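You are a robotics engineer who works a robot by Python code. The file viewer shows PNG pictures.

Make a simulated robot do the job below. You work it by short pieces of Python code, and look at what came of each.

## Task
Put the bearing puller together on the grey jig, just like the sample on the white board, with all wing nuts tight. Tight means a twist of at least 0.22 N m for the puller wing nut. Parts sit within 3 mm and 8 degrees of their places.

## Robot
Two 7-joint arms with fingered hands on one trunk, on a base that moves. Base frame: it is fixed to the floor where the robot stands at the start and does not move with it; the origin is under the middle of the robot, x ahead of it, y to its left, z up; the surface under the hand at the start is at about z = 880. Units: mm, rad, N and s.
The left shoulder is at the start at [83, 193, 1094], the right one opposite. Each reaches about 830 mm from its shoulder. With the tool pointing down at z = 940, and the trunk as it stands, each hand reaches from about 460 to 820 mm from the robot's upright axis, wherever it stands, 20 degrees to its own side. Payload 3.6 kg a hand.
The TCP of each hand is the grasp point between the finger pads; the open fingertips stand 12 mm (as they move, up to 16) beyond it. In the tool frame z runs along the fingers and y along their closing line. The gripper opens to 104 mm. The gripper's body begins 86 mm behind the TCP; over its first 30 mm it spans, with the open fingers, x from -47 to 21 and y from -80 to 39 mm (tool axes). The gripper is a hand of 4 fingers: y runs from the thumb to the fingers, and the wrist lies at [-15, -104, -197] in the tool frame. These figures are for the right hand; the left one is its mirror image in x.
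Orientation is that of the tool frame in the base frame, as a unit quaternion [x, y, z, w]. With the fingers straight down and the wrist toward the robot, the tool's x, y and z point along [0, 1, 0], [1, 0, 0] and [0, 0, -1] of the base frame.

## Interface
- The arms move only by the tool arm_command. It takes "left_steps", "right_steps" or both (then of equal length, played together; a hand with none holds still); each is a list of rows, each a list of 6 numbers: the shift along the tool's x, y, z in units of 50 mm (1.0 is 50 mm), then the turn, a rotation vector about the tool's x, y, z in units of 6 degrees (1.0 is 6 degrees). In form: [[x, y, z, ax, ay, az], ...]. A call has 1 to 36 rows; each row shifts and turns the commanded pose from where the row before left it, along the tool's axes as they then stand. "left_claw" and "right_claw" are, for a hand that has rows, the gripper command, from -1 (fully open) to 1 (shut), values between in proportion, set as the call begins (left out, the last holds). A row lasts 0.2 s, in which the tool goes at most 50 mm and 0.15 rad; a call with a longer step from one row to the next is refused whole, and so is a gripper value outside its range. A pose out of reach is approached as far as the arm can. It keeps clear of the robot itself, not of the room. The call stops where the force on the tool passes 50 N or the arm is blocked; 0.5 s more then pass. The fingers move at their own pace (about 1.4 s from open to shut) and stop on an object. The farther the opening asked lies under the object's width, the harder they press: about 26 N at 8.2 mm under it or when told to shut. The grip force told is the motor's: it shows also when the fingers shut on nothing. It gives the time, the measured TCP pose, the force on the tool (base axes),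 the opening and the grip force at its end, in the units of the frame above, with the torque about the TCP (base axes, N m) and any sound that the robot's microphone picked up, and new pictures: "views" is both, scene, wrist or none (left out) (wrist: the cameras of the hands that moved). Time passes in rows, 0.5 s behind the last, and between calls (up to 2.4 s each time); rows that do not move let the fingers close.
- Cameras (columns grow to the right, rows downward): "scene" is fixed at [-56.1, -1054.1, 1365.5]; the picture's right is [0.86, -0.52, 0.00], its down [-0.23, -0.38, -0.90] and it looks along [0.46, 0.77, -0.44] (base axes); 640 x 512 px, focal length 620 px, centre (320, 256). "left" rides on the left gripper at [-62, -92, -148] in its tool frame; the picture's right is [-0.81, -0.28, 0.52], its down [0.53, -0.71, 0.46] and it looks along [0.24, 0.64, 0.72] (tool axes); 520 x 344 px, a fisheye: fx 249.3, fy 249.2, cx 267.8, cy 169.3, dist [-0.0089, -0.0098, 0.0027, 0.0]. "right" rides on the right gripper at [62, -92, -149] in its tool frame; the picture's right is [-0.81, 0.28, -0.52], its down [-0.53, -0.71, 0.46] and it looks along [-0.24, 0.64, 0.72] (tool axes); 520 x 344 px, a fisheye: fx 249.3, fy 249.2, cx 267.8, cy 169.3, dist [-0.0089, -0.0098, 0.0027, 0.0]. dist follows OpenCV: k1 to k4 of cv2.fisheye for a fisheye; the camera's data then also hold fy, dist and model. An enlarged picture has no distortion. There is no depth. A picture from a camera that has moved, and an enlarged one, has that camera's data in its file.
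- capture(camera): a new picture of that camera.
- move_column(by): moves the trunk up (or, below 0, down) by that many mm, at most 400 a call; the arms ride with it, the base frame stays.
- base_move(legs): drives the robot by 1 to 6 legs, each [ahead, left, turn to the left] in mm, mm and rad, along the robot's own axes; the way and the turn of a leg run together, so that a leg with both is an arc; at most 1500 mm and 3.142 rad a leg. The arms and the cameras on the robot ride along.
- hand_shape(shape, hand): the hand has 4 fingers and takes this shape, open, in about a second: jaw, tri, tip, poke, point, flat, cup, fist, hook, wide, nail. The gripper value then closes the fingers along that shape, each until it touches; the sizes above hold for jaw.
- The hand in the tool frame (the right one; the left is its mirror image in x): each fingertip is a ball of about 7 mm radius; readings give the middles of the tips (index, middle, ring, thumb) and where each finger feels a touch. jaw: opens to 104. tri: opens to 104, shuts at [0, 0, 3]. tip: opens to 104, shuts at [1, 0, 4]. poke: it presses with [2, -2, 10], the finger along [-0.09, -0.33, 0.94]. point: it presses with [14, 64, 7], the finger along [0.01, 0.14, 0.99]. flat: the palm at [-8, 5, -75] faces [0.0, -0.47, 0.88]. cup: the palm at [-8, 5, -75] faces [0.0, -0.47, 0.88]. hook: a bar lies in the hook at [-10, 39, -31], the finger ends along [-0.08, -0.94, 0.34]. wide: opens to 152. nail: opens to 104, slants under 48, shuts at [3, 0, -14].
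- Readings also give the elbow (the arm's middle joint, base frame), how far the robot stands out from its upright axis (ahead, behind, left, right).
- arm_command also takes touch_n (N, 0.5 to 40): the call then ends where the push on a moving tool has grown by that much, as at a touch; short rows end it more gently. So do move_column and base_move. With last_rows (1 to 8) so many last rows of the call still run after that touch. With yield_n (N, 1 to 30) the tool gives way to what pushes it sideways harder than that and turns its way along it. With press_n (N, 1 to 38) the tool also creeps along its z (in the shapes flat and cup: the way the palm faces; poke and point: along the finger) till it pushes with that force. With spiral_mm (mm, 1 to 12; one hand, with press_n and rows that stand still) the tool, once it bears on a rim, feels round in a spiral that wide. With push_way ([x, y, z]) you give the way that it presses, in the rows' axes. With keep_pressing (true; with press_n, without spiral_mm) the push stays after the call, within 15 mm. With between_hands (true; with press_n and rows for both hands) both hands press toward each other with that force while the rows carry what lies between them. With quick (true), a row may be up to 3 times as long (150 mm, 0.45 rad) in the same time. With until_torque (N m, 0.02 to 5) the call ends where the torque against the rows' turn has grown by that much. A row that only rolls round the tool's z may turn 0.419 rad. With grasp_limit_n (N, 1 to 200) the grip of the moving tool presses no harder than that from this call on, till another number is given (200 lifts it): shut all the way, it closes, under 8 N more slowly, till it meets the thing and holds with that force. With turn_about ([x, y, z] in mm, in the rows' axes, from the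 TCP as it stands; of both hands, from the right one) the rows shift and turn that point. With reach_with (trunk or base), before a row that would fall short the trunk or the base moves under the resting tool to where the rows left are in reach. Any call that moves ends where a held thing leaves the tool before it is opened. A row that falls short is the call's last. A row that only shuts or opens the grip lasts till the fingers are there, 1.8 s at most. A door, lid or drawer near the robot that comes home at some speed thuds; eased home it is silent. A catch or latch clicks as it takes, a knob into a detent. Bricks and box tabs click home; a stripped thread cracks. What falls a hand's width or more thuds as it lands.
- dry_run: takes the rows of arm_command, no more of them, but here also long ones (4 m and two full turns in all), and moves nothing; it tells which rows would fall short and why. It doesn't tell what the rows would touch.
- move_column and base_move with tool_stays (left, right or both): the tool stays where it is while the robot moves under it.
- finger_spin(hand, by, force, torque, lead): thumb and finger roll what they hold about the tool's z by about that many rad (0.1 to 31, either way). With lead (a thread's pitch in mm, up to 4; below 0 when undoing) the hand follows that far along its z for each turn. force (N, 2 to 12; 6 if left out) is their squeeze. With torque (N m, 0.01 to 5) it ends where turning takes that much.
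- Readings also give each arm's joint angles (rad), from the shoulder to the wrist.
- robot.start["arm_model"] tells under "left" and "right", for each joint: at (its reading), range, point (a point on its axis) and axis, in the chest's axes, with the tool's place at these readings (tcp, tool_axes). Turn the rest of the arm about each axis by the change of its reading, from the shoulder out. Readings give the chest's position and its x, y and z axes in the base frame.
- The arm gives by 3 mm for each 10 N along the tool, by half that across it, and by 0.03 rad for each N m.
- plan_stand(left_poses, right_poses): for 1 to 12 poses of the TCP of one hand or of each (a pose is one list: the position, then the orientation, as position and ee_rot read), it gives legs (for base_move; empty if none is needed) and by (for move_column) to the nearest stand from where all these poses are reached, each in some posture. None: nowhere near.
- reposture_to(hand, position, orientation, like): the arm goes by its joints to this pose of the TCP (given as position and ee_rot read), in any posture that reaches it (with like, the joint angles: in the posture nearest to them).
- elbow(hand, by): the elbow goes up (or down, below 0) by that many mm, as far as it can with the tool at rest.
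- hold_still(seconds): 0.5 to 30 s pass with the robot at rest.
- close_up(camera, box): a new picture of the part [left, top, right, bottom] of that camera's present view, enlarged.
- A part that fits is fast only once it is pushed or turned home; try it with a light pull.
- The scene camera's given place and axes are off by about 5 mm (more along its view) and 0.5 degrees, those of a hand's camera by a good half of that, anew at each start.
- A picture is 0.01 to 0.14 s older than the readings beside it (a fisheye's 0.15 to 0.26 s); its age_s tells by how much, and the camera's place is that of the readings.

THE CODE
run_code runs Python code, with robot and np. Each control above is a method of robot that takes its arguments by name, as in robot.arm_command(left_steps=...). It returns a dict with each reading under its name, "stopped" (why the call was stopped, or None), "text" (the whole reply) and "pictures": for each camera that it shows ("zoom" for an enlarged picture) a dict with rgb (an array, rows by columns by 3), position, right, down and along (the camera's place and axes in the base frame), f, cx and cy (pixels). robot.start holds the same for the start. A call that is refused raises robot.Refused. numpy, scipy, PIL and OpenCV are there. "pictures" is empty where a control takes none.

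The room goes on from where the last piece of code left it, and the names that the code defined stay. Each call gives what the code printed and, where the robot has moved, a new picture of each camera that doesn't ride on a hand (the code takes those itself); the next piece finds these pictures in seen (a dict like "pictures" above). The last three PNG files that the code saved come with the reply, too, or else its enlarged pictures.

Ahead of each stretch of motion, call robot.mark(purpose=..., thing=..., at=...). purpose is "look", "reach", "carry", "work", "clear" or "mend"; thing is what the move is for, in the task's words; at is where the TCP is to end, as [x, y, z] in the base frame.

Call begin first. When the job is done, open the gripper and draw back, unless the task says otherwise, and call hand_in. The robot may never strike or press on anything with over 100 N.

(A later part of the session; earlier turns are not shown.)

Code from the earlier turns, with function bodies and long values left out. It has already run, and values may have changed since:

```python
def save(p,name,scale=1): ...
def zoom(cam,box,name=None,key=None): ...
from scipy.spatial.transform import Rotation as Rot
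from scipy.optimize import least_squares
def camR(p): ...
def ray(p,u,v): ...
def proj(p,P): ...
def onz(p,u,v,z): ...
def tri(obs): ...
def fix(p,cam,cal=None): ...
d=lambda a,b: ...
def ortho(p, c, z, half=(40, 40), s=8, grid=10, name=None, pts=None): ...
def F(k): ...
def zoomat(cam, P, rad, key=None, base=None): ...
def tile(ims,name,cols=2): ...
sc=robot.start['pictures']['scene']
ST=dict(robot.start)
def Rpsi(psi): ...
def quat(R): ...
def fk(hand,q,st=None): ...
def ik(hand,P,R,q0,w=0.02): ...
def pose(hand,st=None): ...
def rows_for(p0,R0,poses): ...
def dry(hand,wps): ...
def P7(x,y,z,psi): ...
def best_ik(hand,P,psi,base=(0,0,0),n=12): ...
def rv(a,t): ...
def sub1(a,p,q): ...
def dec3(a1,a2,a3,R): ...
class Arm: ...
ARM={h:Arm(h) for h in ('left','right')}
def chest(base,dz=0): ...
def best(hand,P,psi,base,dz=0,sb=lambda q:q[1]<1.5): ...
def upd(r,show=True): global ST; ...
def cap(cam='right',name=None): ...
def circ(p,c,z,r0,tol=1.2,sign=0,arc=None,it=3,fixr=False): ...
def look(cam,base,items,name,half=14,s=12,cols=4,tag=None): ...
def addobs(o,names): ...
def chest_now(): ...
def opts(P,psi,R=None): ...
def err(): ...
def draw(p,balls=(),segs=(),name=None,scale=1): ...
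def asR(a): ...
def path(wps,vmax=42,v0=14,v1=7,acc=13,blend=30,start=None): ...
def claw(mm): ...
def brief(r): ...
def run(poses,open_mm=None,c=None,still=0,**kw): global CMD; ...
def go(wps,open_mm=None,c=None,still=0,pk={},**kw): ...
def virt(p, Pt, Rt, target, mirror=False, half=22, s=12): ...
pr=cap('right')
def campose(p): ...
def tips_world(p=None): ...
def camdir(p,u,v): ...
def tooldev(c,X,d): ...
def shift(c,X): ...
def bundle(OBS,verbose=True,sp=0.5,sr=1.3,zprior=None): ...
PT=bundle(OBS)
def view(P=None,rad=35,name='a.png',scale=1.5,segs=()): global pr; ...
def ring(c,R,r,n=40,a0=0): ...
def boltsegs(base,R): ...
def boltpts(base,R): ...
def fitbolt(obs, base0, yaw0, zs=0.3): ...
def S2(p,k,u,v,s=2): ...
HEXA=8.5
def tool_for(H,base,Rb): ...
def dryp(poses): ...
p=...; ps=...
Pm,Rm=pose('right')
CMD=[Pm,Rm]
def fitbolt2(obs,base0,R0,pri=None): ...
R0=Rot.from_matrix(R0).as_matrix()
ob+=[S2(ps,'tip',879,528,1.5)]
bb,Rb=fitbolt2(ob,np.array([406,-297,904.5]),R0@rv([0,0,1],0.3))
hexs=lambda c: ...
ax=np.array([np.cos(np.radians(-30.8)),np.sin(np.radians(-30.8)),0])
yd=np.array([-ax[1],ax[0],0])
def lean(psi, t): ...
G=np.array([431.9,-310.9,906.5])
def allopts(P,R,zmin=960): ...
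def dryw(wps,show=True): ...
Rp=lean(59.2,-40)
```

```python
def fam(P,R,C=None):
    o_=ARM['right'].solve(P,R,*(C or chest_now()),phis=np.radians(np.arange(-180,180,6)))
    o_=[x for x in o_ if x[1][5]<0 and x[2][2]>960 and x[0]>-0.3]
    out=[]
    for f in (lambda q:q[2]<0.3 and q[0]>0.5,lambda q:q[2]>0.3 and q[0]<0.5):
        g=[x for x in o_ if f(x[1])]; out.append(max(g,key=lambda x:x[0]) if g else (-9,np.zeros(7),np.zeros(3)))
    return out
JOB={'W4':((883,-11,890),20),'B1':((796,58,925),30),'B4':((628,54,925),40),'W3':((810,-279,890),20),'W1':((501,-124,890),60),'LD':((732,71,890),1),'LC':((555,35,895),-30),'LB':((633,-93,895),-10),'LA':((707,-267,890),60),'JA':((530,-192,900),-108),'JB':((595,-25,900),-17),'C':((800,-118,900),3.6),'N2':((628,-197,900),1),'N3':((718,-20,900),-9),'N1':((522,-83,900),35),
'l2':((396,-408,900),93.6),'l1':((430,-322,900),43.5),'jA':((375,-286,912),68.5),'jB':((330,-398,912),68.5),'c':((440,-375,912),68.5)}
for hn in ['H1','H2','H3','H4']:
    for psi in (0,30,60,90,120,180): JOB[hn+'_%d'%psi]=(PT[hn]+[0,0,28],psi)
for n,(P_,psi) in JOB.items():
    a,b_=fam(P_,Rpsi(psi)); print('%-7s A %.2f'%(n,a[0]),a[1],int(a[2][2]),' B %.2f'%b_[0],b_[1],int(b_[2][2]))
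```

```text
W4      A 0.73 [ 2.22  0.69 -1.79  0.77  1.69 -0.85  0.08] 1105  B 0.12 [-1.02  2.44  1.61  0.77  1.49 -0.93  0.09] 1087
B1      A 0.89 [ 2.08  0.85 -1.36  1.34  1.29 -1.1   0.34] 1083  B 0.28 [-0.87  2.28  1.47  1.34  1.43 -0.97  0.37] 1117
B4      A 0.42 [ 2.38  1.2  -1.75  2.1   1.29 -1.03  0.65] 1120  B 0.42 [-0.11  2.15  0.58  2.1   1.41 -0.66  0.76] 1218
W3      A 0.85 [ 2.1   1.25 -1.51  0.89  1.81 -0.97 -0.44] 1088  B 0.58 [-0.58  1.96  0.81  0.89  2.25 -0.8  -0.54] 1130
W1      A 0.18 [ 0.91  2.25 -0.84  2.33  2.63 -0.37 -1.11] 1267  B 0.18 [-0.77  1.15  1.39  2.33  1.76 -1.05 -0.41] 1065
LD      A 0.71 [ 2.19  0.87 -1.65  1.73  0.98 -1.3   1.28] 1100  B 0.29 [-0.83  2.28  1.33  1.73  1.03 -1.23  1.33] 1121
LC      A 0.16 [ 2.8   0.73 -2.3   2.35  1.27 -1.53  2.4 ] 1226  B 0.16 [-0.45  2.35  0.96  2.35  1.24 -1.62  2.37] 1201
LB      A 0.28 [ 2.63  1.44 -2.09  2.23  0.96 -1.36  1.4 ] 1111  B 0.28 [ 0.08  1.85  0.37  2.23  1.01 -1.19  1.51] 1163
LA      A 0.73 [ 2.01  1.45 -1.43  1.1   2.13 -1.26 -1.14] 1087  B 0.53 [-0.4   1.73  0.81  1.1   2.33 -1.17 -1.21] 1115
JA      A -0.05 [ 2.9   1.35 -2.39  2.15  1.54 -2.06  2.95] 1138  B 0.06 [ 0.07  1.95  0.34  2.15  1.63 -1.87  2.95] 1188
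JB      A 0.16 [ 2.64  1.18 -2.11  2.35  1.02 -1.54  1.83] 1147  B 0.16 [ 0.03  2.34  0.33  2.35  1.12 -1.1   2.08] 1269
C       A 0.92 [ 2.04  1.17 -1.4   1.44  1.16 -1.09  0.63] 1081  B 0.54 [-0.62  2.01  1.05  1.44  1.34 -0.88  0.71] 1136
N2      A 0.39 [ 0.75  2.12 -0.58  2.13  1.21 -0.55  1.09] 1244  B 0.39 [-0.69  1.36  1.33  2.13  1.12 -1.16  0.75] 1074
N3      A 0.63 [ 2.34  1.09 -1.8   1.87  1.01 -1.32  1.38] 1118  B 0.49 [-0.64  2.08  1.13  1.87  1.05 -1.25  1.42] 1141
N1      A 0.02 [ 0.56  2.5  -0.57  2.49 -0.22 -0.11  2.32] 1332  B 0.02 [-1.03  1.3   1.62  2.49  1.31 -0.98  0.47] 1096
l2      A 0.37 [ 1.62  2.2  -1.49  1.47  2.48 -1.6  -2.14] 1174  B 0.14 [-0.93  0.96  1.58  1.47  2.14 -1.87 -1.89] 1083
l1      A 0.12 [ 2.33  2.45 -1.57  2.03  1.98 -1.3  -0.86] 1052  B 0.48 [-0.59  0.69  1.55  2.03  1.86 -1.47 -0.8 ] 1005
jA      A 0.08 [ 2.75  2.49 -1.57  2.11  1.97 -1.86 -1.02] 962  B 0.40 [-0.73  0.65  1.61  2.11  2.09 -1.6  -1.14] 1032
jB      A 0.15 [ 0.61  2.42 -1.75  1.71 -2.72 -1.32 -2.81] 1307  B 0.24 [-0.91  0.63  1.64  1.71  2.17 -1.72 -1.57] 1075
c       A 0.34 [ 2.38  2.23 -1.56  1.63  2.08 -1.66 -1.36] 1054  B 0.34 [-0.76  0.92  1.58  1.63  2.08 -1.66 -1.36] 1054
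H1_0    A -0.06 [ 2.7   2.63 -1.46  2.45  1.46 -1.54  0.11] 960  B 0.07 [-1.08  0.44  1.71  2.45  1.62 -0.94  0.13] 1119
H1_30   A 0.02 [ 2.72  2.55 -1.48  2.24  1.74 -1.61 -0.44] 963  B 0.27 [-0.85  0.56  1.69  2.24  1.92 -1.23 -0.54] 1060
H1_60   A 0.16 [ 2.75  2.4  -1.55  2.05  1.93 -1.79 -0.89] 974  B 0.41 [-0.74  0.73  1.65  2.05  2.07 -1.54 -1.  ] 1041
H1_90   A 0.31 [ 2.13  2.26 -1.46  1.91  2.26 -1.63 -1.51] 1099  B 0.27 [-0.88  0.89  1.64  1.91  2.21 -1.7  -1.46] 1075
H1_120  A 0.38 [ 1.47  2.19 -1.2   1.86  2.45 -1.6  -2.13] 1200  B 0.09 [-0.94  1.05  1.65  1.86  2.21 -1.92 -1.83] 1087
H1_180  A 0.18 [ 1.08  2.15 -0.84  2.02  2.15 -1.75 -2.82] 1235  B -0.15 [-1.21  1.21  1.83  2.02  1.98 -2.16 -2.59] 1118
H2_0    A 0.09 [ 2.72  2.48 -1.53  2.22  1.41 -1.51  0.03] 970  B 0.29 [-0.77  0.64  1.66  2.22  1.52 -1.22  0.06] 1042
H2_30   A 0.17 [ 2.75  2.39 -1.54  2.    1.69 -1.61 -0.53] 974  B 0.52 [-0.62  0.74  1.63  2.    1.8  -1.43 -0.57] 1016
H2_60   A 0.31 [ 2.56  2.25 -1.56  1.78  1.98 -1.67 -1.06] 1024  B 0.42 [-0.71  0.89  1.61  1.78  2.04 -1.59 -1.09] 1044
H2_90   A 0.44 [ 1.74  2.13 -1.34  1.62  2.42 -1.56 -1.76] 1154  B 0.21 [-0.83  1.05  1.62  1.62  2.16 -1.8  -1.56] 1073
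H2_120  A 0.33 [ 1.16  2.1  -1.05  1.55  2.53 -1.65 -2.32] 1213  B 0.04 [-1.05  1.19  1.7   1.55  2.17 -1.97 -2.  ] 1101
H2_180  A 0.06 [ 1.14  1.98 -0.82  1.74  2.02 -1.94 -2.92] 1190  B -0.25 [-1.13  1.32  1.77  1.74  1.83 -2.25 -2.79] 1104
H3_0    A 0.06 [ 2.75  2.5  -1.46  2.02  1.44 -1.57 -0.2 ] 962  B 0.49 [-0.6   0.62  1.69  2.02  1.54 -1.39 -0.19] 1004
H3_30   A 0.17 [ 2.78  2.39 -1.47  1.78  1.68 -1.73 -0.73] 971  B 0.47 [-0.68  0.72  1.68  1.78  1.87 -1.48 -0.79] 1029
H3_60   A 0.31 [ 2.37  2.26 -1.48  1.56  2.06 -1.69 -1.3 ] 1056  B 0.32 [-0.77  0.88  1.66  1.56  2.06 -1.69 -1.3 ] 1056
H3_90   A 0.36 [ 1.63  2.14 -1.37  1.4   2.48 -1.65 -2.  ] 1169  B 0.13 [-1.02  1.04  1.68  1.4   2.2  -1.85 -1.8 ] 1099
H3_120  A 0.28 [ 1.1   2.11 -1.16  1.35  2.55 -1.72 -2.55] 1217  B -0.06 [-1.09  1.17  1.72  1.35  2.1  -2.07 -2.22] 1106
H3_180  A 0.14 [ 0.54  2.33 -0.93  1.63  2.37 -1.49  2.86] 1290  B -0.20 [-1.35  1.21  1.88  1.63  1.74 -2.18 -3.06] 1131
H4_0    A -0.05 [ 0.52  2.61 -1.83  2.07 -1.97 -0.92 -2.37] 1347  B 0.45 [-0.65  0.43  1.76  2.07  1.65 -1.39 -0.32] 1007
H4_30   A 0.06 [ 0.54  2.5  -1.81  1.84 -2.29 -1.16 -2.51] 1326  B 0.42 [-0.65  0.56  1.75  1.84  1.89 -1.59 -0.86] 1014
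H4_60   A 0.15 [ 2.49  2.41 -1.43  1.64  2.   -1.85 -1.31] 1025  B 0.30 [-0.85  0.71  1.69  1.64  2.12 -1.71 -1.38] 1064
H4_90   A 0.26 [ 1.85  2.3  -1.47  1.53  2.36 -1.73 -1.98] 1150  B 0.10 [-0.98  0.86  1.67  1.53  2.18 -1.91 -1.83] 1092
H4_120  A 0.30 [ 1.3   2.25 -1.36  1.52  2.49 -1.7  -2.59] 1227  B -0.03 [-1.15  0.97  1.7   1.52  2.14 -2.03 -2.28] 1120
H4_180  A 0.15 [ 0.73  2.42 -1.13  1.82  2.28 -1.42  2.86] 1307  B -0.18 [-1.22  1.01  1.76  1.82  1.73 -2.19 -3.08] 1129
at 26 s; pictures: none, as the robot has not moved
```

```python
for t in (45,50,55):
    a,b_=fam(G,lean(59.2,-t)); print('pick',t,'A %.2f'%a[0],a[1],a[2].round(),'B %.2f'%b_[0])
    for hn in ['H1','H2','H3','H4']:
        for psi in (84,144):
            a,b_=fam(PT[hn]+[0,0,25],lean(psi,90-t)); print('   ',hn,psi,'A %.2f'%a[0],a[1],int(a[2][2]),'B %.2f'%b_[0],end=' ')
            print(dryw([(G+[0,0,25],lean(59.2,-t)),(G,lean(59.2,-t)),(G+[0,0,50],lean(70,0)),(PT[hn]+[0,0,45],lean(psi,90-t)),(PT[hn]+[0,0,25],lean(psi,90-t))],False))
```

```text
pick 45 A 0.24 [ 1.88  1.92 -1.63  1.35  2.59 -1.76 -1.04] [ 245. -383. 1112.] B 0.17
    H1 84 A 0.02 [ 0.6   2.55 -1.77  2.21 -2.21 -1.23  2.38] 1335 B 0.30 False
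    H1 144 A 0.13 [ 2.19  2.24 -1.63  1.69  2.47 -1.88 -2.85] 1083 B 0.13 True
    H2 84 A 0.11 [ 0.56  2.46 -1.66  1.98 -2.17 -1.28  2.53] 1316 B 0.53 False
    H2 144 A 0.03 [ 2.14  2.05 -1.63  1.35  2.47 -1.97 -2.98] 1092 B 0.03 True
    H3 84 A 0.23 [ 0.54  2.34 -1.8   1.74 -2.18 -1.47  2.55] 1288 B 0.52 True
    H3 144 A 0.03 [ 1.4   2.   -1.52  1.05  2.77 -1.98  2.8 ] 1163 B -0.10 False
    H4 84 A 0.26 [ 0.54  2.3  -2.    1.75 -2.21 -1.61  2.39] 1281 B 0.43 False
    H4 144 A 0.06 [ 1.44  2.15 -1.66  1.19  2.76 -1.94  2.69] 1185 B -0.09 False
pick 50 A 0.20 [ 1.76  1.86 -1.61  1.28  2.67 -1.81 -1.06] [ 262. -380. 1115.] B 0.13
    H1 84 A -0.01 [ 0.57  2.58 -1.72  2.2  -2.25 -1.2   2.5 ] 1340 B 0.32 False
    H1 144 A 0.15 [ 2.02  2.23 -1.57  1.72  2.48 -1.82 -2.85] 1113 B 0.14 True
    H2 84 A 0.09 [ 0.53  2.48 -1.62  1.96 -2.22 -1.26  2.65] 1320 B 0.55 True
    H2 144 A 0.06 [ 2.08  2.04 -1.57  1.39  2.43 -1.95 -2.92] 1100 B 0.06 True
    H3 84 A 0.21 [ 0.5   2.36 -1.76  1.72 -2.23 -1.45  2.65] 1292 B 0.47 True
    H3 144 A 0.07 [ 1.33  2.02 -1.45  1.1   2.74 -1.93  2.86] 1175 B -0.12 False
    H4 84 A 0.24 [ 0.5   2.32 -1.96  1.75 -2.24 -1.58  2.48] 1286 B 0.40 False
    H4 144 A 0.11 [ 1.38  2.17 -1.61  1.25  2.73 -1.89  2.74] 1197 B -0.09 False
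pick 55 A 0.13 [ 1.87  1.82 -1.71  1.21  2.68 -1.88 -1.02] [ 274. -379. 1102.] B 0.10
    H1 84 A -0.03 [ 0.54  2.6  -1.67  2.18 -2.29 -1.18  2.62] 1344 B 0.34 False
    H1 144 A 0.20 [ 1.98  2.21 -1.52  1.75  2.45 -1.81 -2.79] 1121 B 0.12 True
    H2 84 A 0.07 [ 2.69  2.49 -1.56  1.94  2.01 -1.55 -1.78] 974 B 0.53 True
    H2 144 A 0.09 [ 1.87  2.04 -1.47  1.42  2.46 -1.89 -2.91] 1126 B 0.03 True
    H3 84 A 0.19 [ 0.58  2.38 -1.72  1.7  -2.35 -1.38  2.8 ] 1298 B 0.44 True
    H3 144 A 0.09 [ 1.26  2.04 -1.39  1.15  2.71 -1.89  2.91] 1186 B -0.09 False
    H4 84 A 0.20 [ 0.56  2.37 -1.92  1.73 -2.34 -1.49  2.63] 1296 B 0.38 False
    H4 144 A 0.16 [ 1.32  2.19 -1.56  1.3   2.7  -1.85  2.8 ] 1209 B -0.12 False
at 26 s; pictures: scene
```

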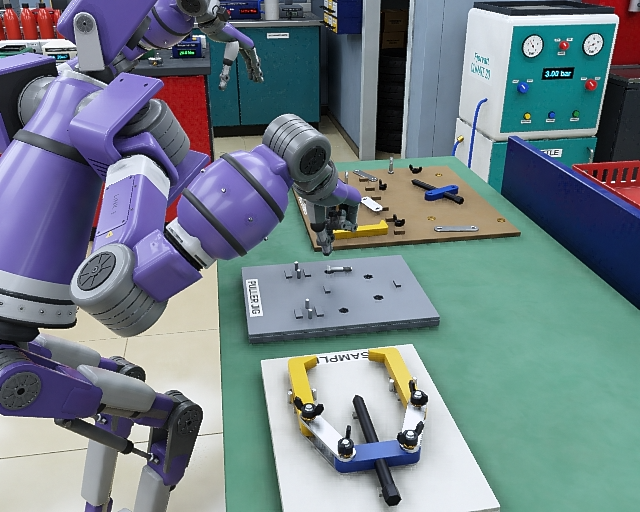

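```python
P_,R_=campose(pr)
ps=zoomat('scene',P_+[0,0,45],75,base=sc)
T=lambda v:P_+R_@np.array(v,float)
segs=[[T((x,-20,-z)),T((x,40,-z))] for x,z in [(-20,20),(-30,30),(-40,40),(-50,50)]]
draw(ps,[(t,7) for t in tips_world()],segs,name='a.png',scale=1.6)
save(pr,'b.png',2)
```

```text
at 26 s; pictures: a.png, b.png
```

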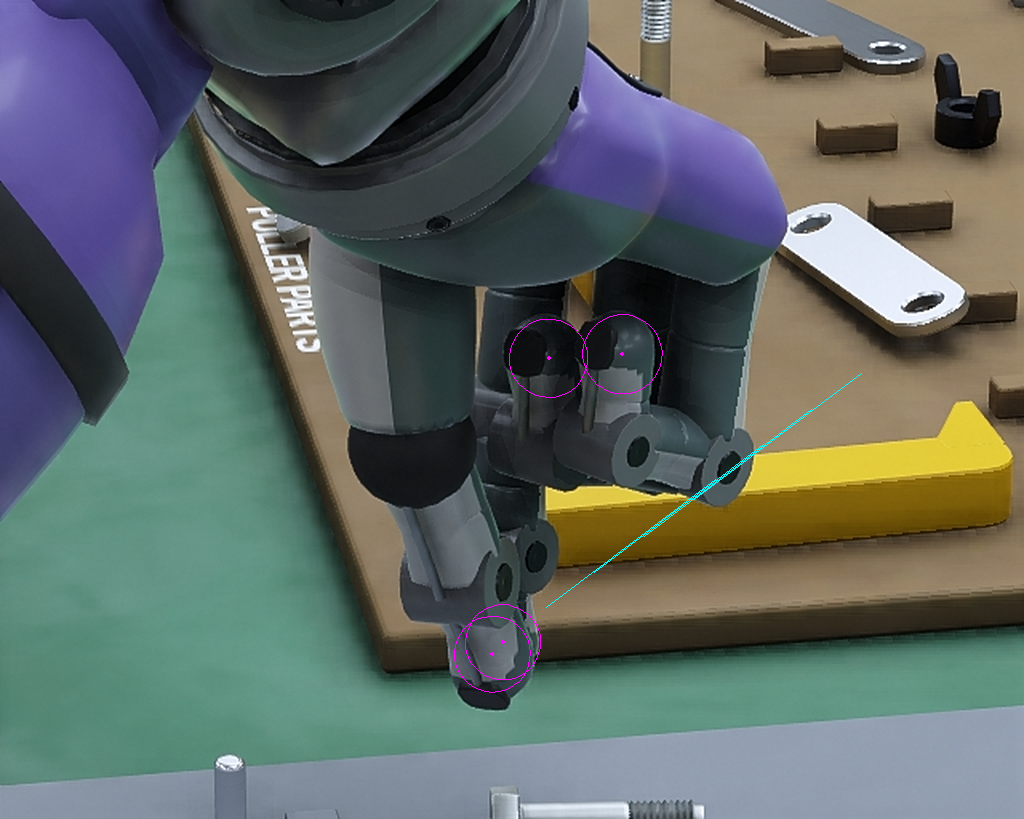

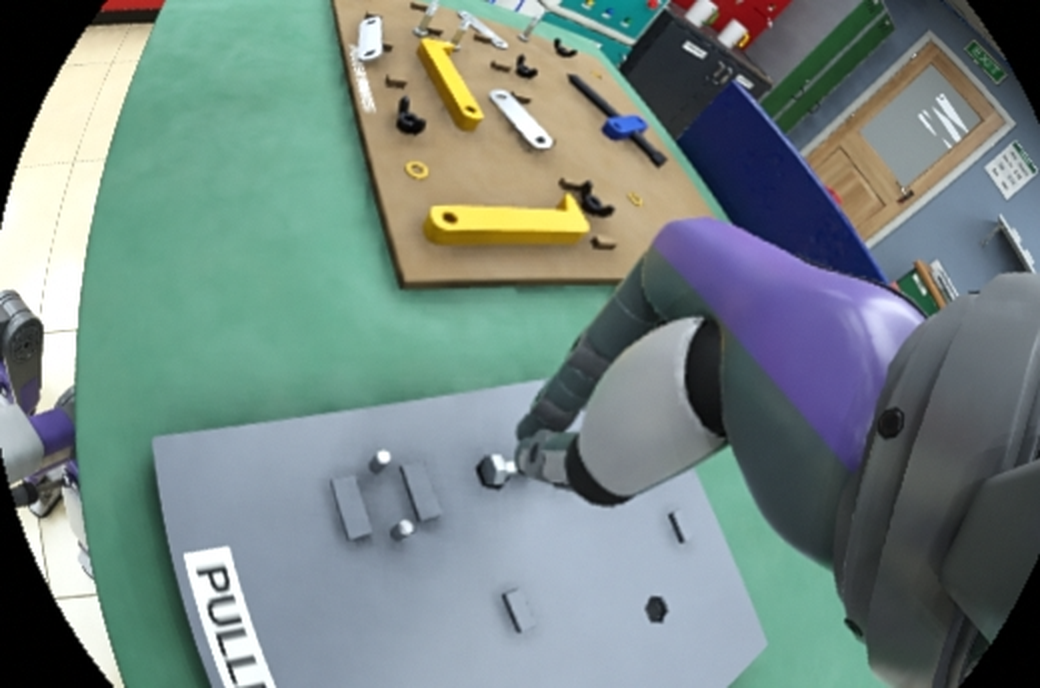

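```python
ZJ=PT['H1'][2]
G=np.array([406.1,-295.5,ZJ+6.3])+30*ax; Rp=lean(59.2,-43)
Pg=G-Rp@np.array([1,-2,3.7]); print(Pg)
pp=path([(Pg+[0,0,15],Rp)],vmax=36)
if dryp(pp):
    robot.mark(purpose='mend',thing='bolt',at=Pg.tolist())
    r=run(pp,open_mm=24,still=2,grasp_limit_n=3.5)
    p=view(P=G+[-8,5,8],rad=32,scale=1.8,segs=boltsegs(bb+[-1.5,0.75,0.5],Rb)+hexs(PT['H1']))
    ps=zoomat('scene',G+[0,0,20],55,base=sc); draw(ps,[(t,7) for t in tips_world()],name='b.png',scale=1.5); print(campose(pr)[0])
```

```text
[ 435.69 -310.81  908.36]
dry: 10 every row is in reach
t 29.1 pos [ 435.4 -311.1  922.7] psi 59.33 err [-0.29 -0.29 -0.66] [-1.2 -5.   2.2] F [0.2, -0.5, -0.1] T [0.01, -0.01, 0.0] open 24.6 grip 0.1 stop None
  tips [[-0.4, 18.9, 3.7], [-7.8, -3.6, -47.0], [-24.9, -7.0, -54.7], [-0.2, -21.2, 2.7]] q [2.456, 1.969, -1.82, 1.382, 2.354, -1.915, -0.822]
   left_mean force : [-0.03, -0.01, -0.17]
   right_mean force : [0.26, 0.19, -0.08]
   right joints allow a turn about the tool's z of : [4.189, -0.349]
[ 434.89 -310.72  922.76]
at 29 s; pictures: scene, a.png, b.png
```

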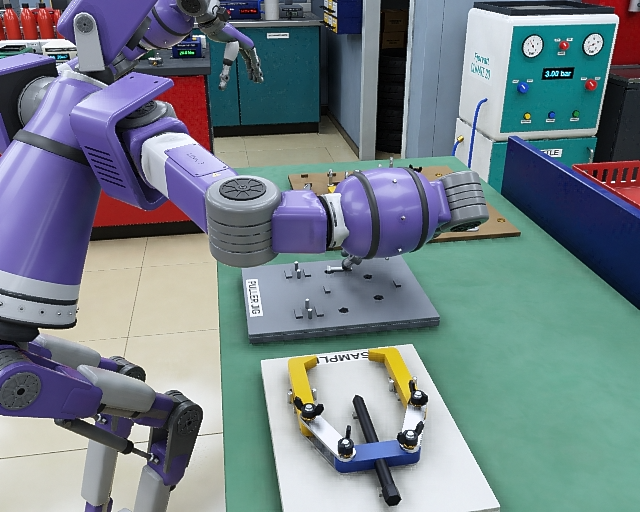

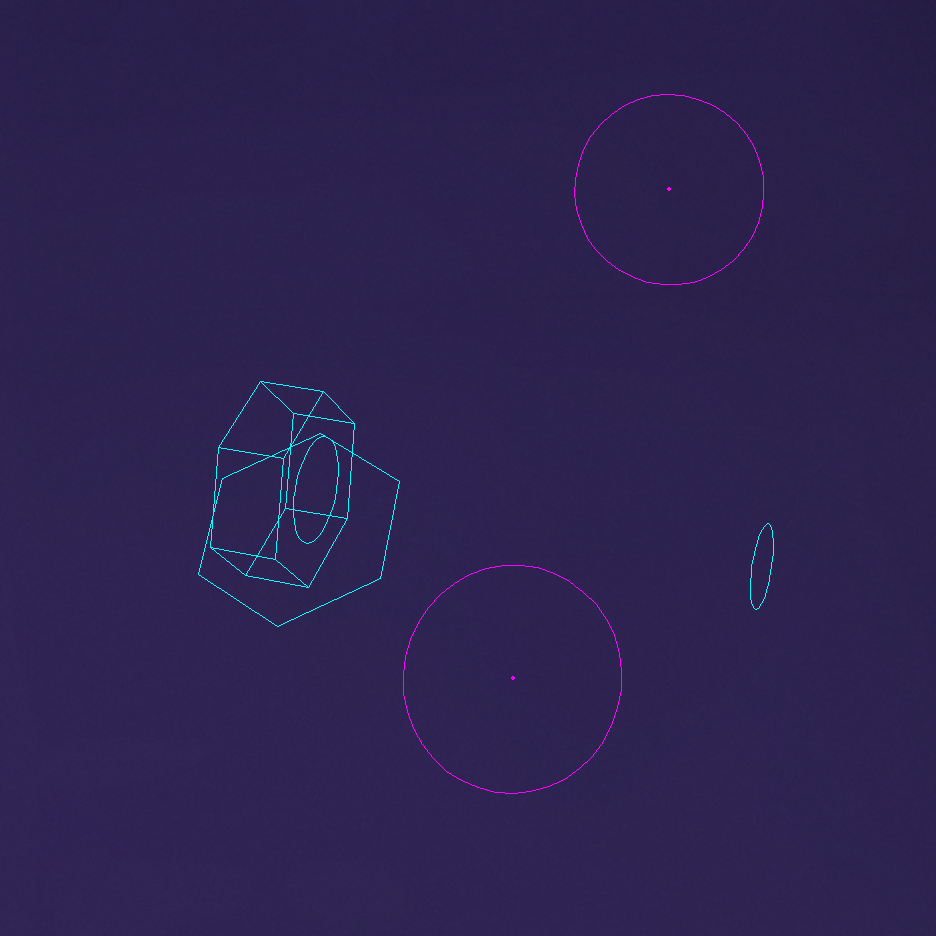

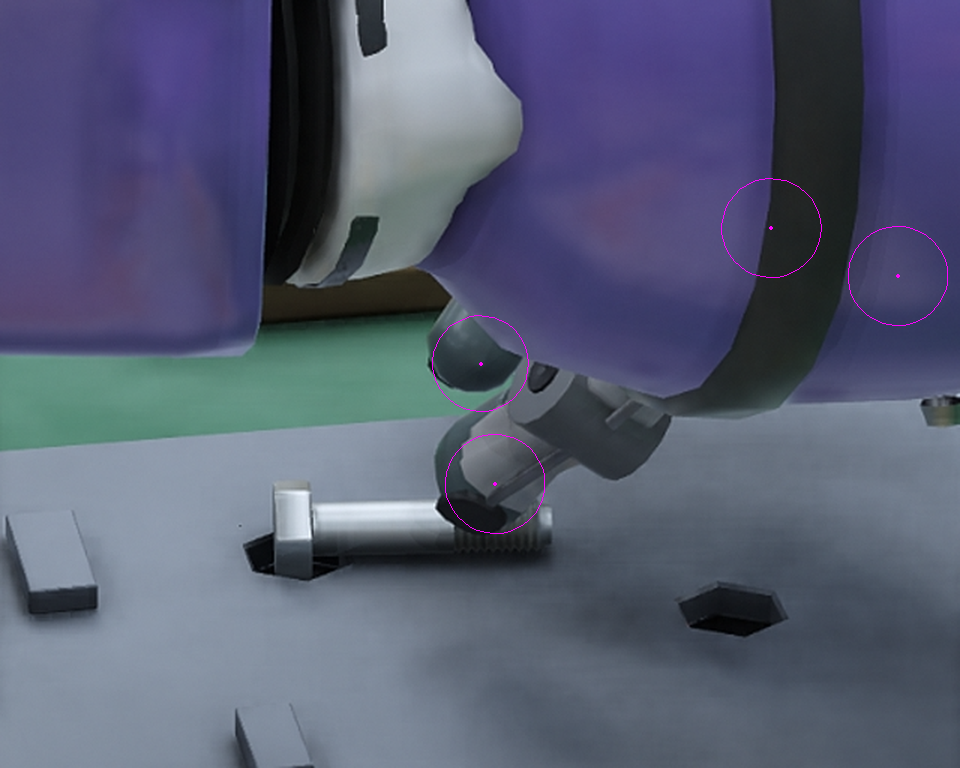

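```python
Rp2=rv(ax,-np.radians(4))@Rp; print(Rp2[:,1])
Pg=G-Rp2@np.array([1,-2,3.7])
pp=[(Pg+[0,0,9],Rot.from_matrix([Rp,Rp2]).mean().as_matrix()),(Pg+[0,0,4],Rp2)]+[(Pg+[0,0,z],Rp2) for z in (2,0,-2,-4,-6)]
r=run(pp,touch_n=2.5)
def sview(P,rad=45,name='b.png',scale=1.5,segs=()):
    global pr
    pr=cap('right'); ps=zoomat('scene',P,rad,base=sc); tw=tips_world(); draw(ps,[(tw[0],7),(tw[3],7)],segs,name=name,scale=scale); print('campose',campose(pr)[0]); return ps
ps=sview(G+[0,0,5],32)
```

```text
[ 0.51  0.86 -0.07]
t 30.5 pos [ 435.1 -311.2  910.7] psi 59.21 err [-0.66 -0.51  8.48] [ 5.3 -5.5  0.3] F [0.3, -0.3, 0.9] T [0.01, 0.0, -0.01] open 24.7 grip 0.1 stop stopped in row 5 (right hand): the force on the tool changed by as much as was asked; the commanded pose now lies on the row's line, as far along as the tool got
  tips [[-0.4, 18.9, 3.7], [-7.8, -3.6, -47.0], [-24.9, -7.0, -54.7], [-0.2, -21.2, 2.7]] q [2.429, 1.958, -1.834, 1.4, 2.316, -1.885, -0.813]
   right_touch : [[-4.4, 20.0, 11.2], None, None, None]
   right joints allow a turn about the tool's z of : [4.189, -0.349]
   stopped in row 5 (right hand) : the force on the tool changed by as much as was asked; the commanded pose now lies on the row's line, as far along as the tool got
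campose [ 433.98 -310.57  910.26]
at 31 s; pictures: scene, b.png
```

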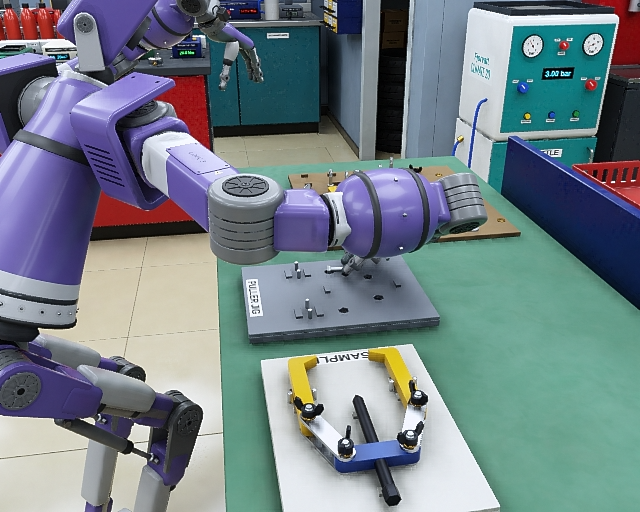

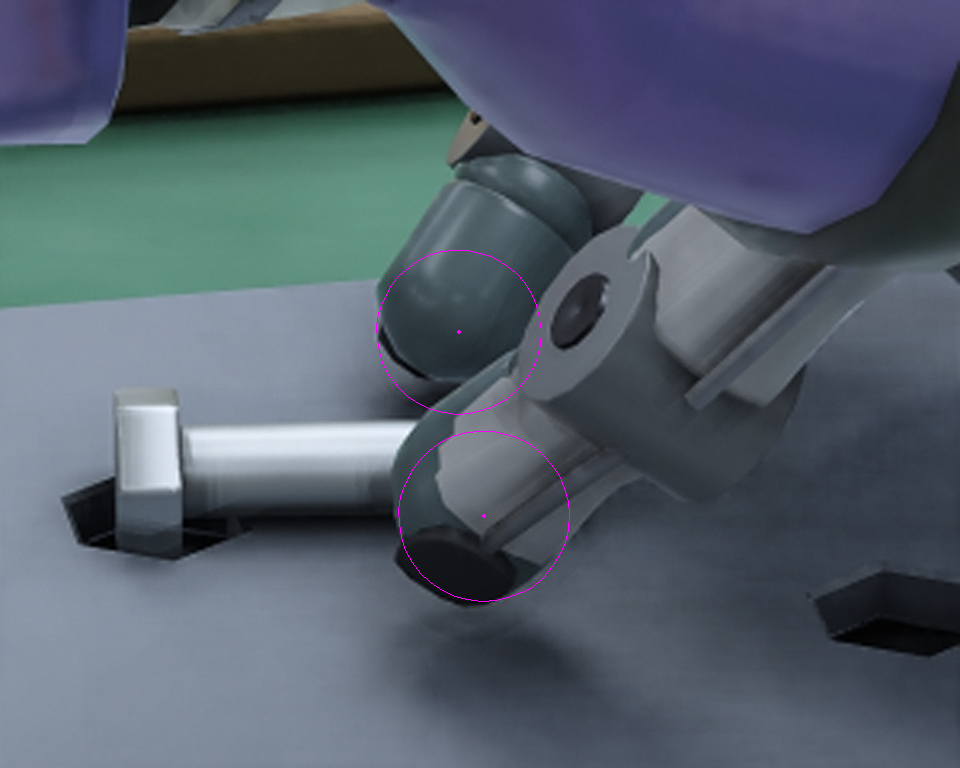

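```python
CMD=[np.array([Pg[0],Pg[1],910.7]),Rp2]
cp=CMD[0]+Rp2@np.array([-4.4,20,11.2])
def about(c,Rd,n,start=None):
    p0,R0=start or CMD; w=Rot.from_matrix(Rd).as_rotvec(); out=[]
    for i in range(1,n+1):
        Ri=Rot.from_rotvec(w*i/n).as_matrix(); out.append((c+Ri@(p0-c),Ri@R0))
    return out
pp=about(cp,rv(ax,np.radians(5.5)),2); print(pp[-1][0])
r=run(pp)
r=run([],c=1,still=2,grasp_limit_n=3,press_n=3,push_way=(CMD[1].T@[0,0,-1]).tolist())
ps=sview(G+[0,0,5],32)
```

```text
[ 435.19 -311.65  908.8 ]
t 31.4 pos [ 437.1 -311.4  909.8] psi 59.29 err [1.91 0.25 1.  ] [ 2.6 -8.   1.4] F [-0.1, -0.5, 3.4] T [-0.08, 0.04, -0.03] open 20.4 grip 0.1 stop None
  tips [[-0.3, 18.6, 5.2], [-7.8, -3.6, -47.0], [-24.9, -7.0, -54.7], [1.1, -20.0, 2.7]] q [2.45, 1.965, -1.871, 1.354, 2.375, -1.89, -0.89]
   right_touch : [None, None, None, [-4.2, -22.0, 11.5]]
   right joints allow a turn about the tool's z of : [4.189, -0.349]
t 32.9 pos [ 436.9 -311.   909.3] psi 59.29 err [1.71 0.65 0.5 ] [ 2.6 -8.   1.4] F [-0.6, 0.1, 2.4] T [0.04, 0.02, -0.01] open 0.0 grip 3.4 stop None
  tips [[2.7, 4.4, 4.2], [-8.1, -3.7, -49.7], [-26.0, -6.9, -57.8], [2.2, -8.9, 3.9]] q [2.45, 1.965, -1.873, 1.356, 2.375, -1.888, -0.89]
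   left_mean force : [-0.34, 0.08, -0.11]
   right_mean force : [-0.38, -0.76, 2.81]
   right_touch : [[0.6, 1.2, 7.4], None, None, [-0.6, -5.1, 5.7]]
   right joints allow a turn about the tool's z of : [4.189, -0.349]
campose [ 434.35 -311.35  908.58]
at 33 s; pictures: scene, b.png
```

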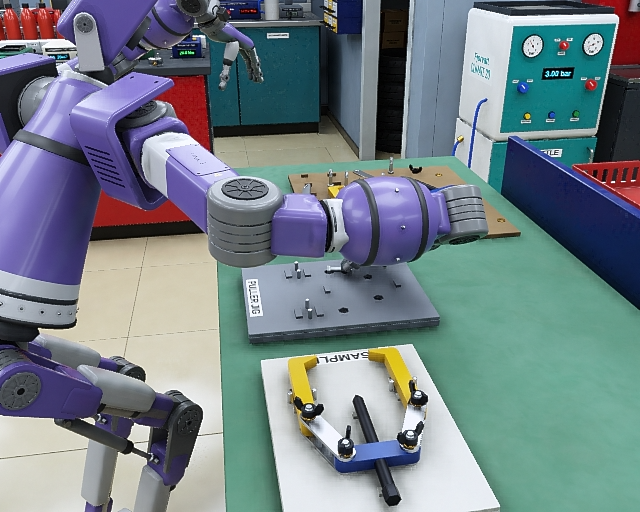

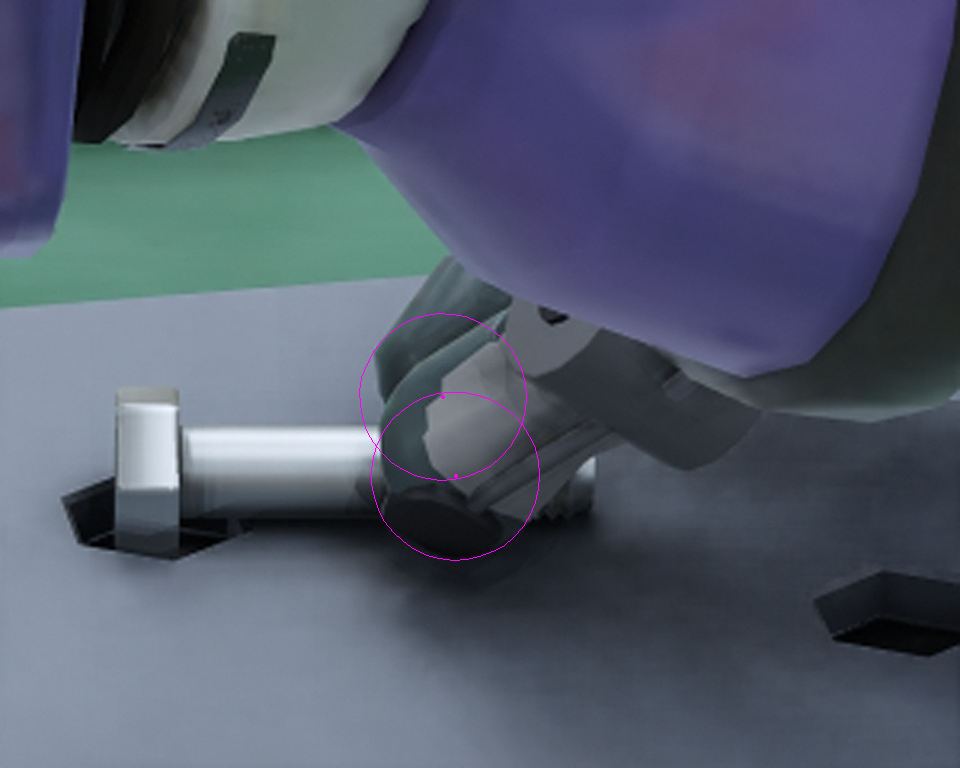

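```python
CMD=[CMD[0]+[0,0,-0.3],CMD[1]]
piv=np.array([408.4,-297,902.])
pp=about(piv,rv(yd,-0.22),3); print(pp[-1][0])
r=run(pp,still=2)
ps=sview(G+[-5,3,5],32)
```

```text
[ 433.34 -310.55  915.01]
t 34.3 pos [ 433.1 -310.   915.1] psi 59.66 err [-0.24  0.55  0.09] [ 0.8 -1.6  2.4] F [-0.4, 0.8, 0.1] T [0.01, 0.0, -0.04] open 0.0 grip 3.0 stop None
  tips [[1.9, 2.5, 4.4], [-8.0, -3.9, -52.9], [-25.5, -6.0, -60.0], [0.7, -7.2, 1.6]] q [2.454, 2.08, -1.735, 1.55, 2.255, -1.805, -0.895]
   left_mean force : [-0.48, -0.3, -0.29]
   right_mean force : [0.2, 0.18, -0.01]
   right joints allow a turn about the tool's z of : [4.538, -0.698]
campose [ 432.18 -310.65  913.13]
at 34 s; pictures: scene, b.png
```

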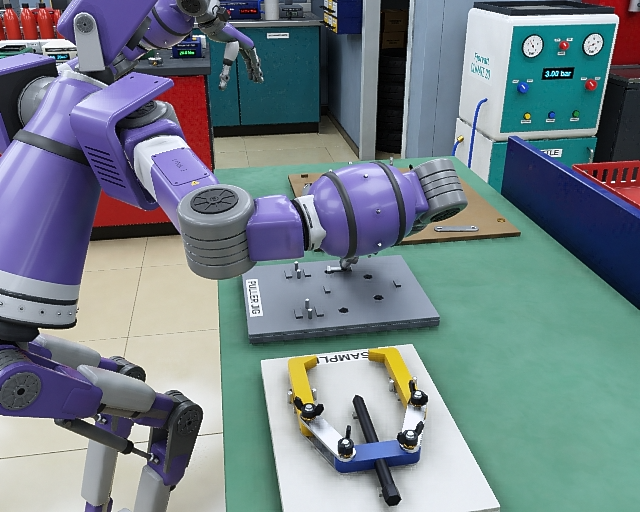

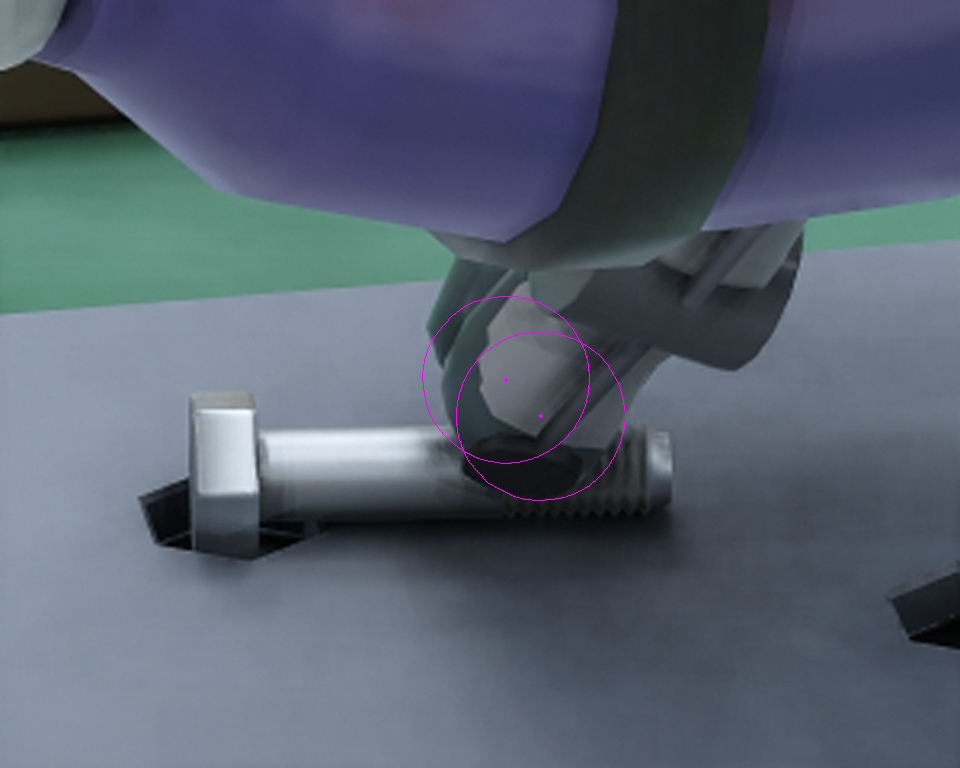

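```python
robot.mark(purpose='mend',thing='bolt',at=[433,-311,900])
r=upd(robot.hand_shape(shape='nail',hand='right'),False); brief(r)
r=run([],open_mm=20,still=1)
ps=sview(G+[-5,3,12],36)
p=view(rad=36)
```

```text
t 35.2 pos [ 433.2 -310.1  914.9] psi 59.67 err [-0.14  0.45 -0.11] [1.3 0.3 2.5] F [0.2, 0.6, -0.5] T [-0.03, -0.02, -0.02] open 91.9 grip 0.1 stop None
  tips [[0.2, 56.2, 3.1], [-7.3, -3.5, -48.7], [-25.0, -7.5, -54.3], [1.4, -57.4, 2.5]] q [2.454, 2.08, -1.735, 1.548, 2.255, -1.805, -0.895]
t 37.6 pos [ 433.2 -310.1  914.9] psi 59.67 err [-0.14  0.45 -0.11] [1.3 0.3 2.5] F [-0.1, 0.0, 0.1] T [0.0, -0.01, 0.01] open 20.5 grip 0.0 stop None
  tips [[3.7, 17.4, -14.2], [-9.6, -4.5, -47.2], [-25.0, -7.5, -54.3], [2.2, -18.4, -14.9]] q [2.454, 2.08, -1.735, 1.548, 2.255, -1.805, -0.895]
   left_mean force : [0.06, -0.11, 0.13]
   right_mean force : [0.15, -0.12, -0.04]
   right joints allow a turn about the tool's z of : [4.538, -0.698]
campose [ 432.36 -310.77  912.96]
at 38 s; pictures: scene, b.png, a.png
```

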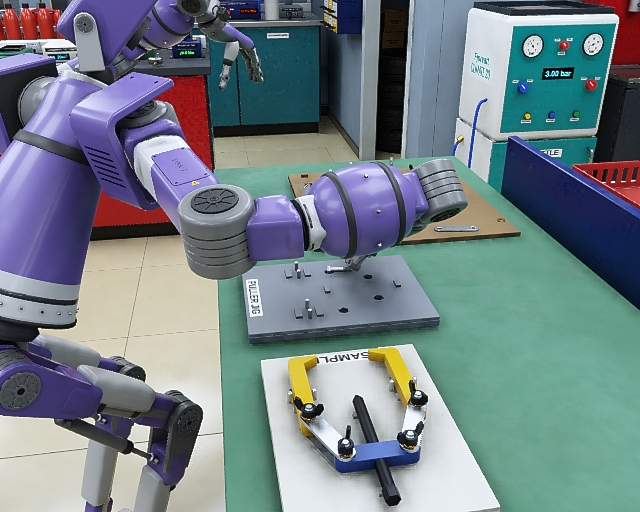

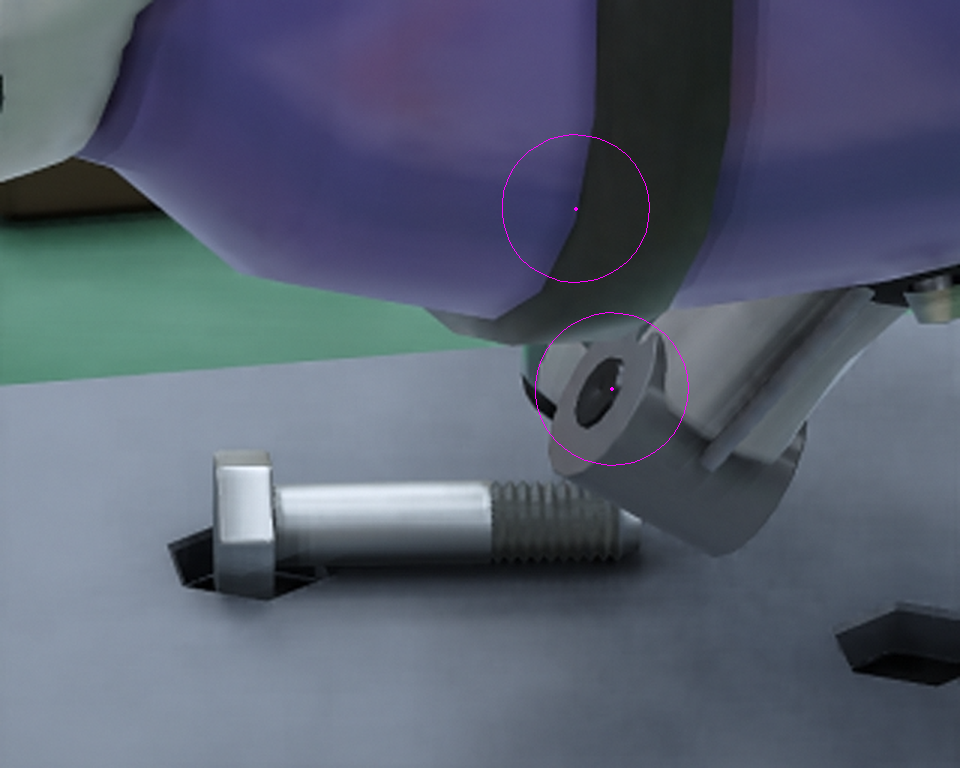

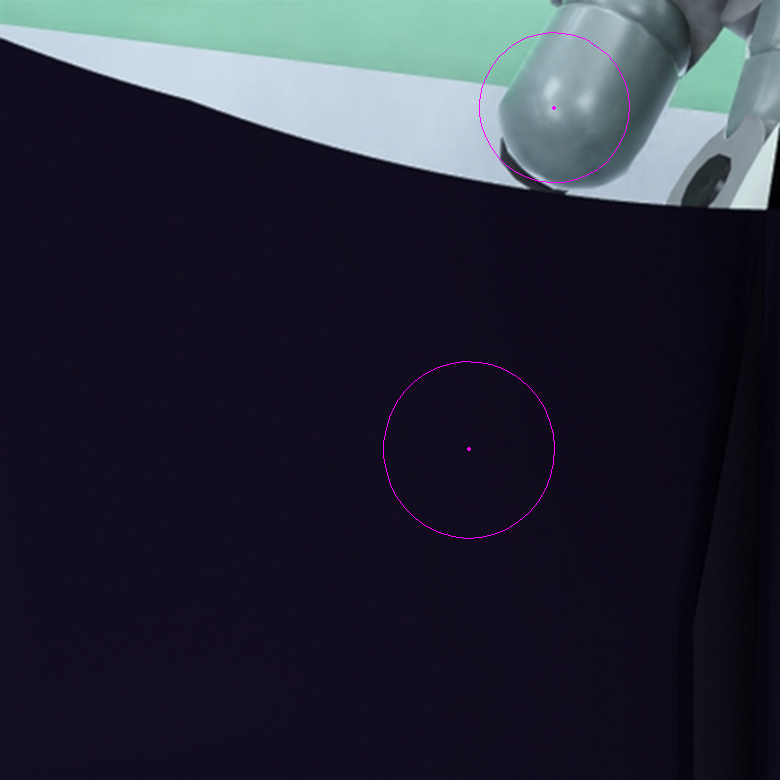

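```python
r=go([((439.0,-314.6,897),59.2)],pk=dict(vmax=36))
r=run([(CMD[0]+[0,0,-z],CMD[1]) for z in (3,5,7,9,11)],touch_n=2)
ps=sview(G+[-5,3,8],36)
p=view(rad=30)
```

```text
t 39.5 pos [ 440.5 -315.3  896. ] psi 59.37 err [ 1.5 -0.7 -1. ] [-0.5 -1.9  3. ] F [0.7, -0.2, 1.3] T [0.0, 0.02, 0.01] open 20.5 grip 0.0 stop None
  tips [[3.7, 17.4, -14.2], [-9.6, -4.5, -47.2], [-25.0, -7.5, -54.3], [2.2, -18.4, -14.9]] q [2.525, 2.346, -1.637, 1.939, 1.963, -1.534, -1.035]
   right joints allow a turn about the tool's z of : [0.873, -2.443]
t 40.9 pos [ 438.8 -314.4  890.1] psi 59.37 err [-0.2  0.2  4.1] [ 1.9 -0.5  3. ] F [0.5, 0.1, 0.9] T [0.0, 0.02, 0.01] open 20.5 grip 0.1 stop stopped in row 5 (right hand): the force on the tool changed by as much as was asked; the commanded pose now lies on the row's line, as far along as the tool got
  tips [[3.7, 17.4, -14.2], [-9.6, -4.5, -47.2], [-25.0, -7.5, -54.3], [2.2, -18.4, -14.9]] q [2.524, 2.353, -1.656, 1.943, 1.958, -1.52, -1.045]
   right_touch : [[7.6, 13.0, -7.1], None, None, None]
   right joints allow a turn about the tool's z of : [0.873, -2.443]
   stopped in row 5 (right hand) : the force on the tool changed by as much as was asked; the commanded pose now lies on the row's line, as far along as the tool got
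campose [ 438.89 -313.95  890.48]
at 41 s; pictures: scene, b.png, a.png
```

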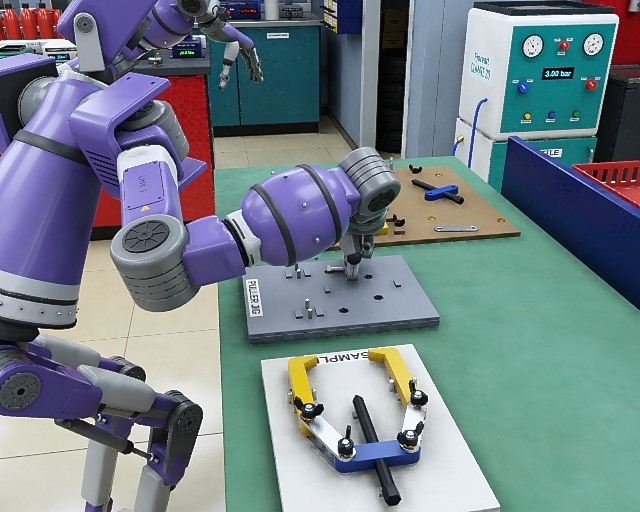

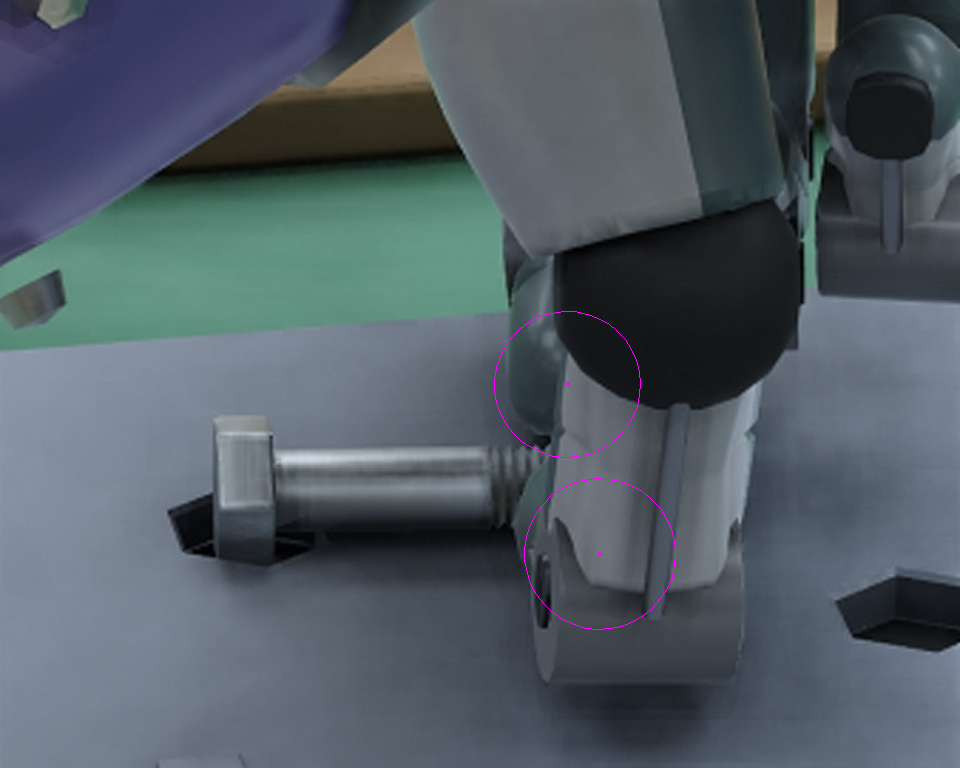

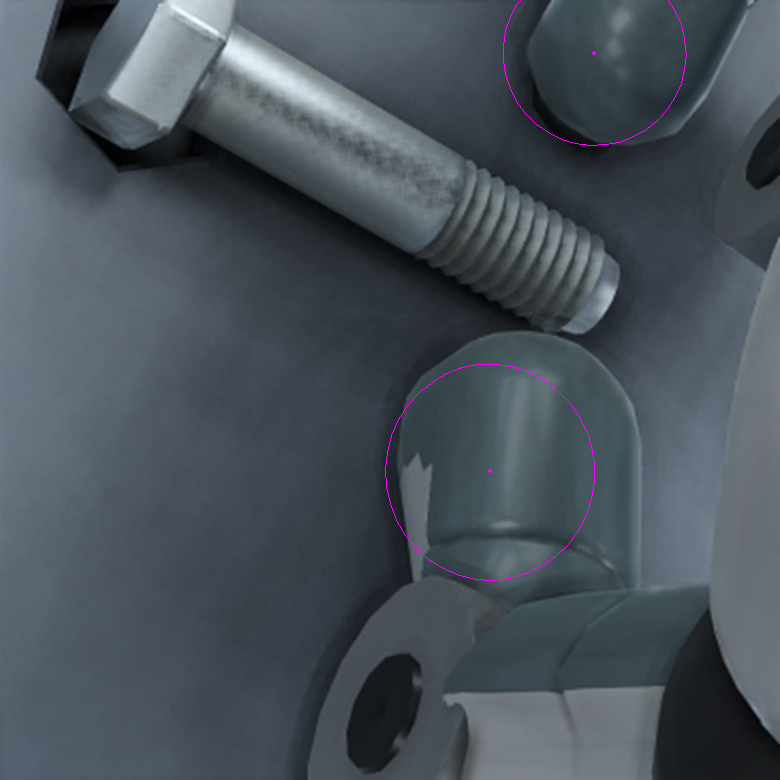

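```python
CMD=[np.array([439.0,-314.6,890.2]),CMD[1]]
r=run([],c=1,still=1,grasp_limit_n=4,press_n=3)
p=view(rad=30,name='c.png',scale=1)
def resync(z=True):
    global CMD
    P_,R_=pose('right'); CMD=[np.array([CMD[0][0],CMD[0][1],P_[2]]),CMD[1]]
resync()
r=run([(CMD[0]+[0,0,z],CMD[1]) for z in (4,10)],still=1)
ps=sview(G+[-5,3,8],36)
p=view(P=G+[-8,5,4],rad=30)
```

```text
t 42.4 pos [ 438.7 -314.3  890.3] psi 59.26 err [-0.3  0.3  0.1] [ 1.9 -0.5  1. ] F [-0.3, 0.4, 1.9] T [0.02, 0.0, 0.0] open 2.9 grip 3.5 stop None
  tips [[4.5, 6.3, -13.7], [-9.0, -4.2, -51.1], [-25.0, -7.5, -59.4], [3.5, -12.0, -14.9]] q [2.524, 2.353, -1.655, 1.943, 1.958, -1.52, -1.044]
   right_touch : [[4.0, 3.7, -10.1], None, None, [3.8, -6.5, -11.3]]
   right joints allow a turn about the tool's z of : [0.873, -2.443]
t 43.3 pos [ 438.8 -313.6  899.2] psi 59.26 err [-0.2  1.  -1.1] [-2.5 -1.4  1. ] F [-0.6, 0.0, -0.6] T [0.01, 0.01, 0.0] open 1.9 grip 3.8 stop None
  tips [[4.5, 6.3, -13.7], [-8.6, -3.8, -55.2], [-25.1, -5.7, -62.2], [3.0, -11.3, -15.3]] q [2.513, 2.344, -1.625, 1.943, 1.972, -1.534, -1.03]
   right_touch : [[2.1, 1.5, -8.8], None, None, [2.1, -5.8, -10.3]]
   right joints allow a turn about the tool's z of : [0.873, -2.443]
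campose [ 437.8  -313.09  898.47]
at 43 s; pictures: scene, c.png, b.png, a.png
```

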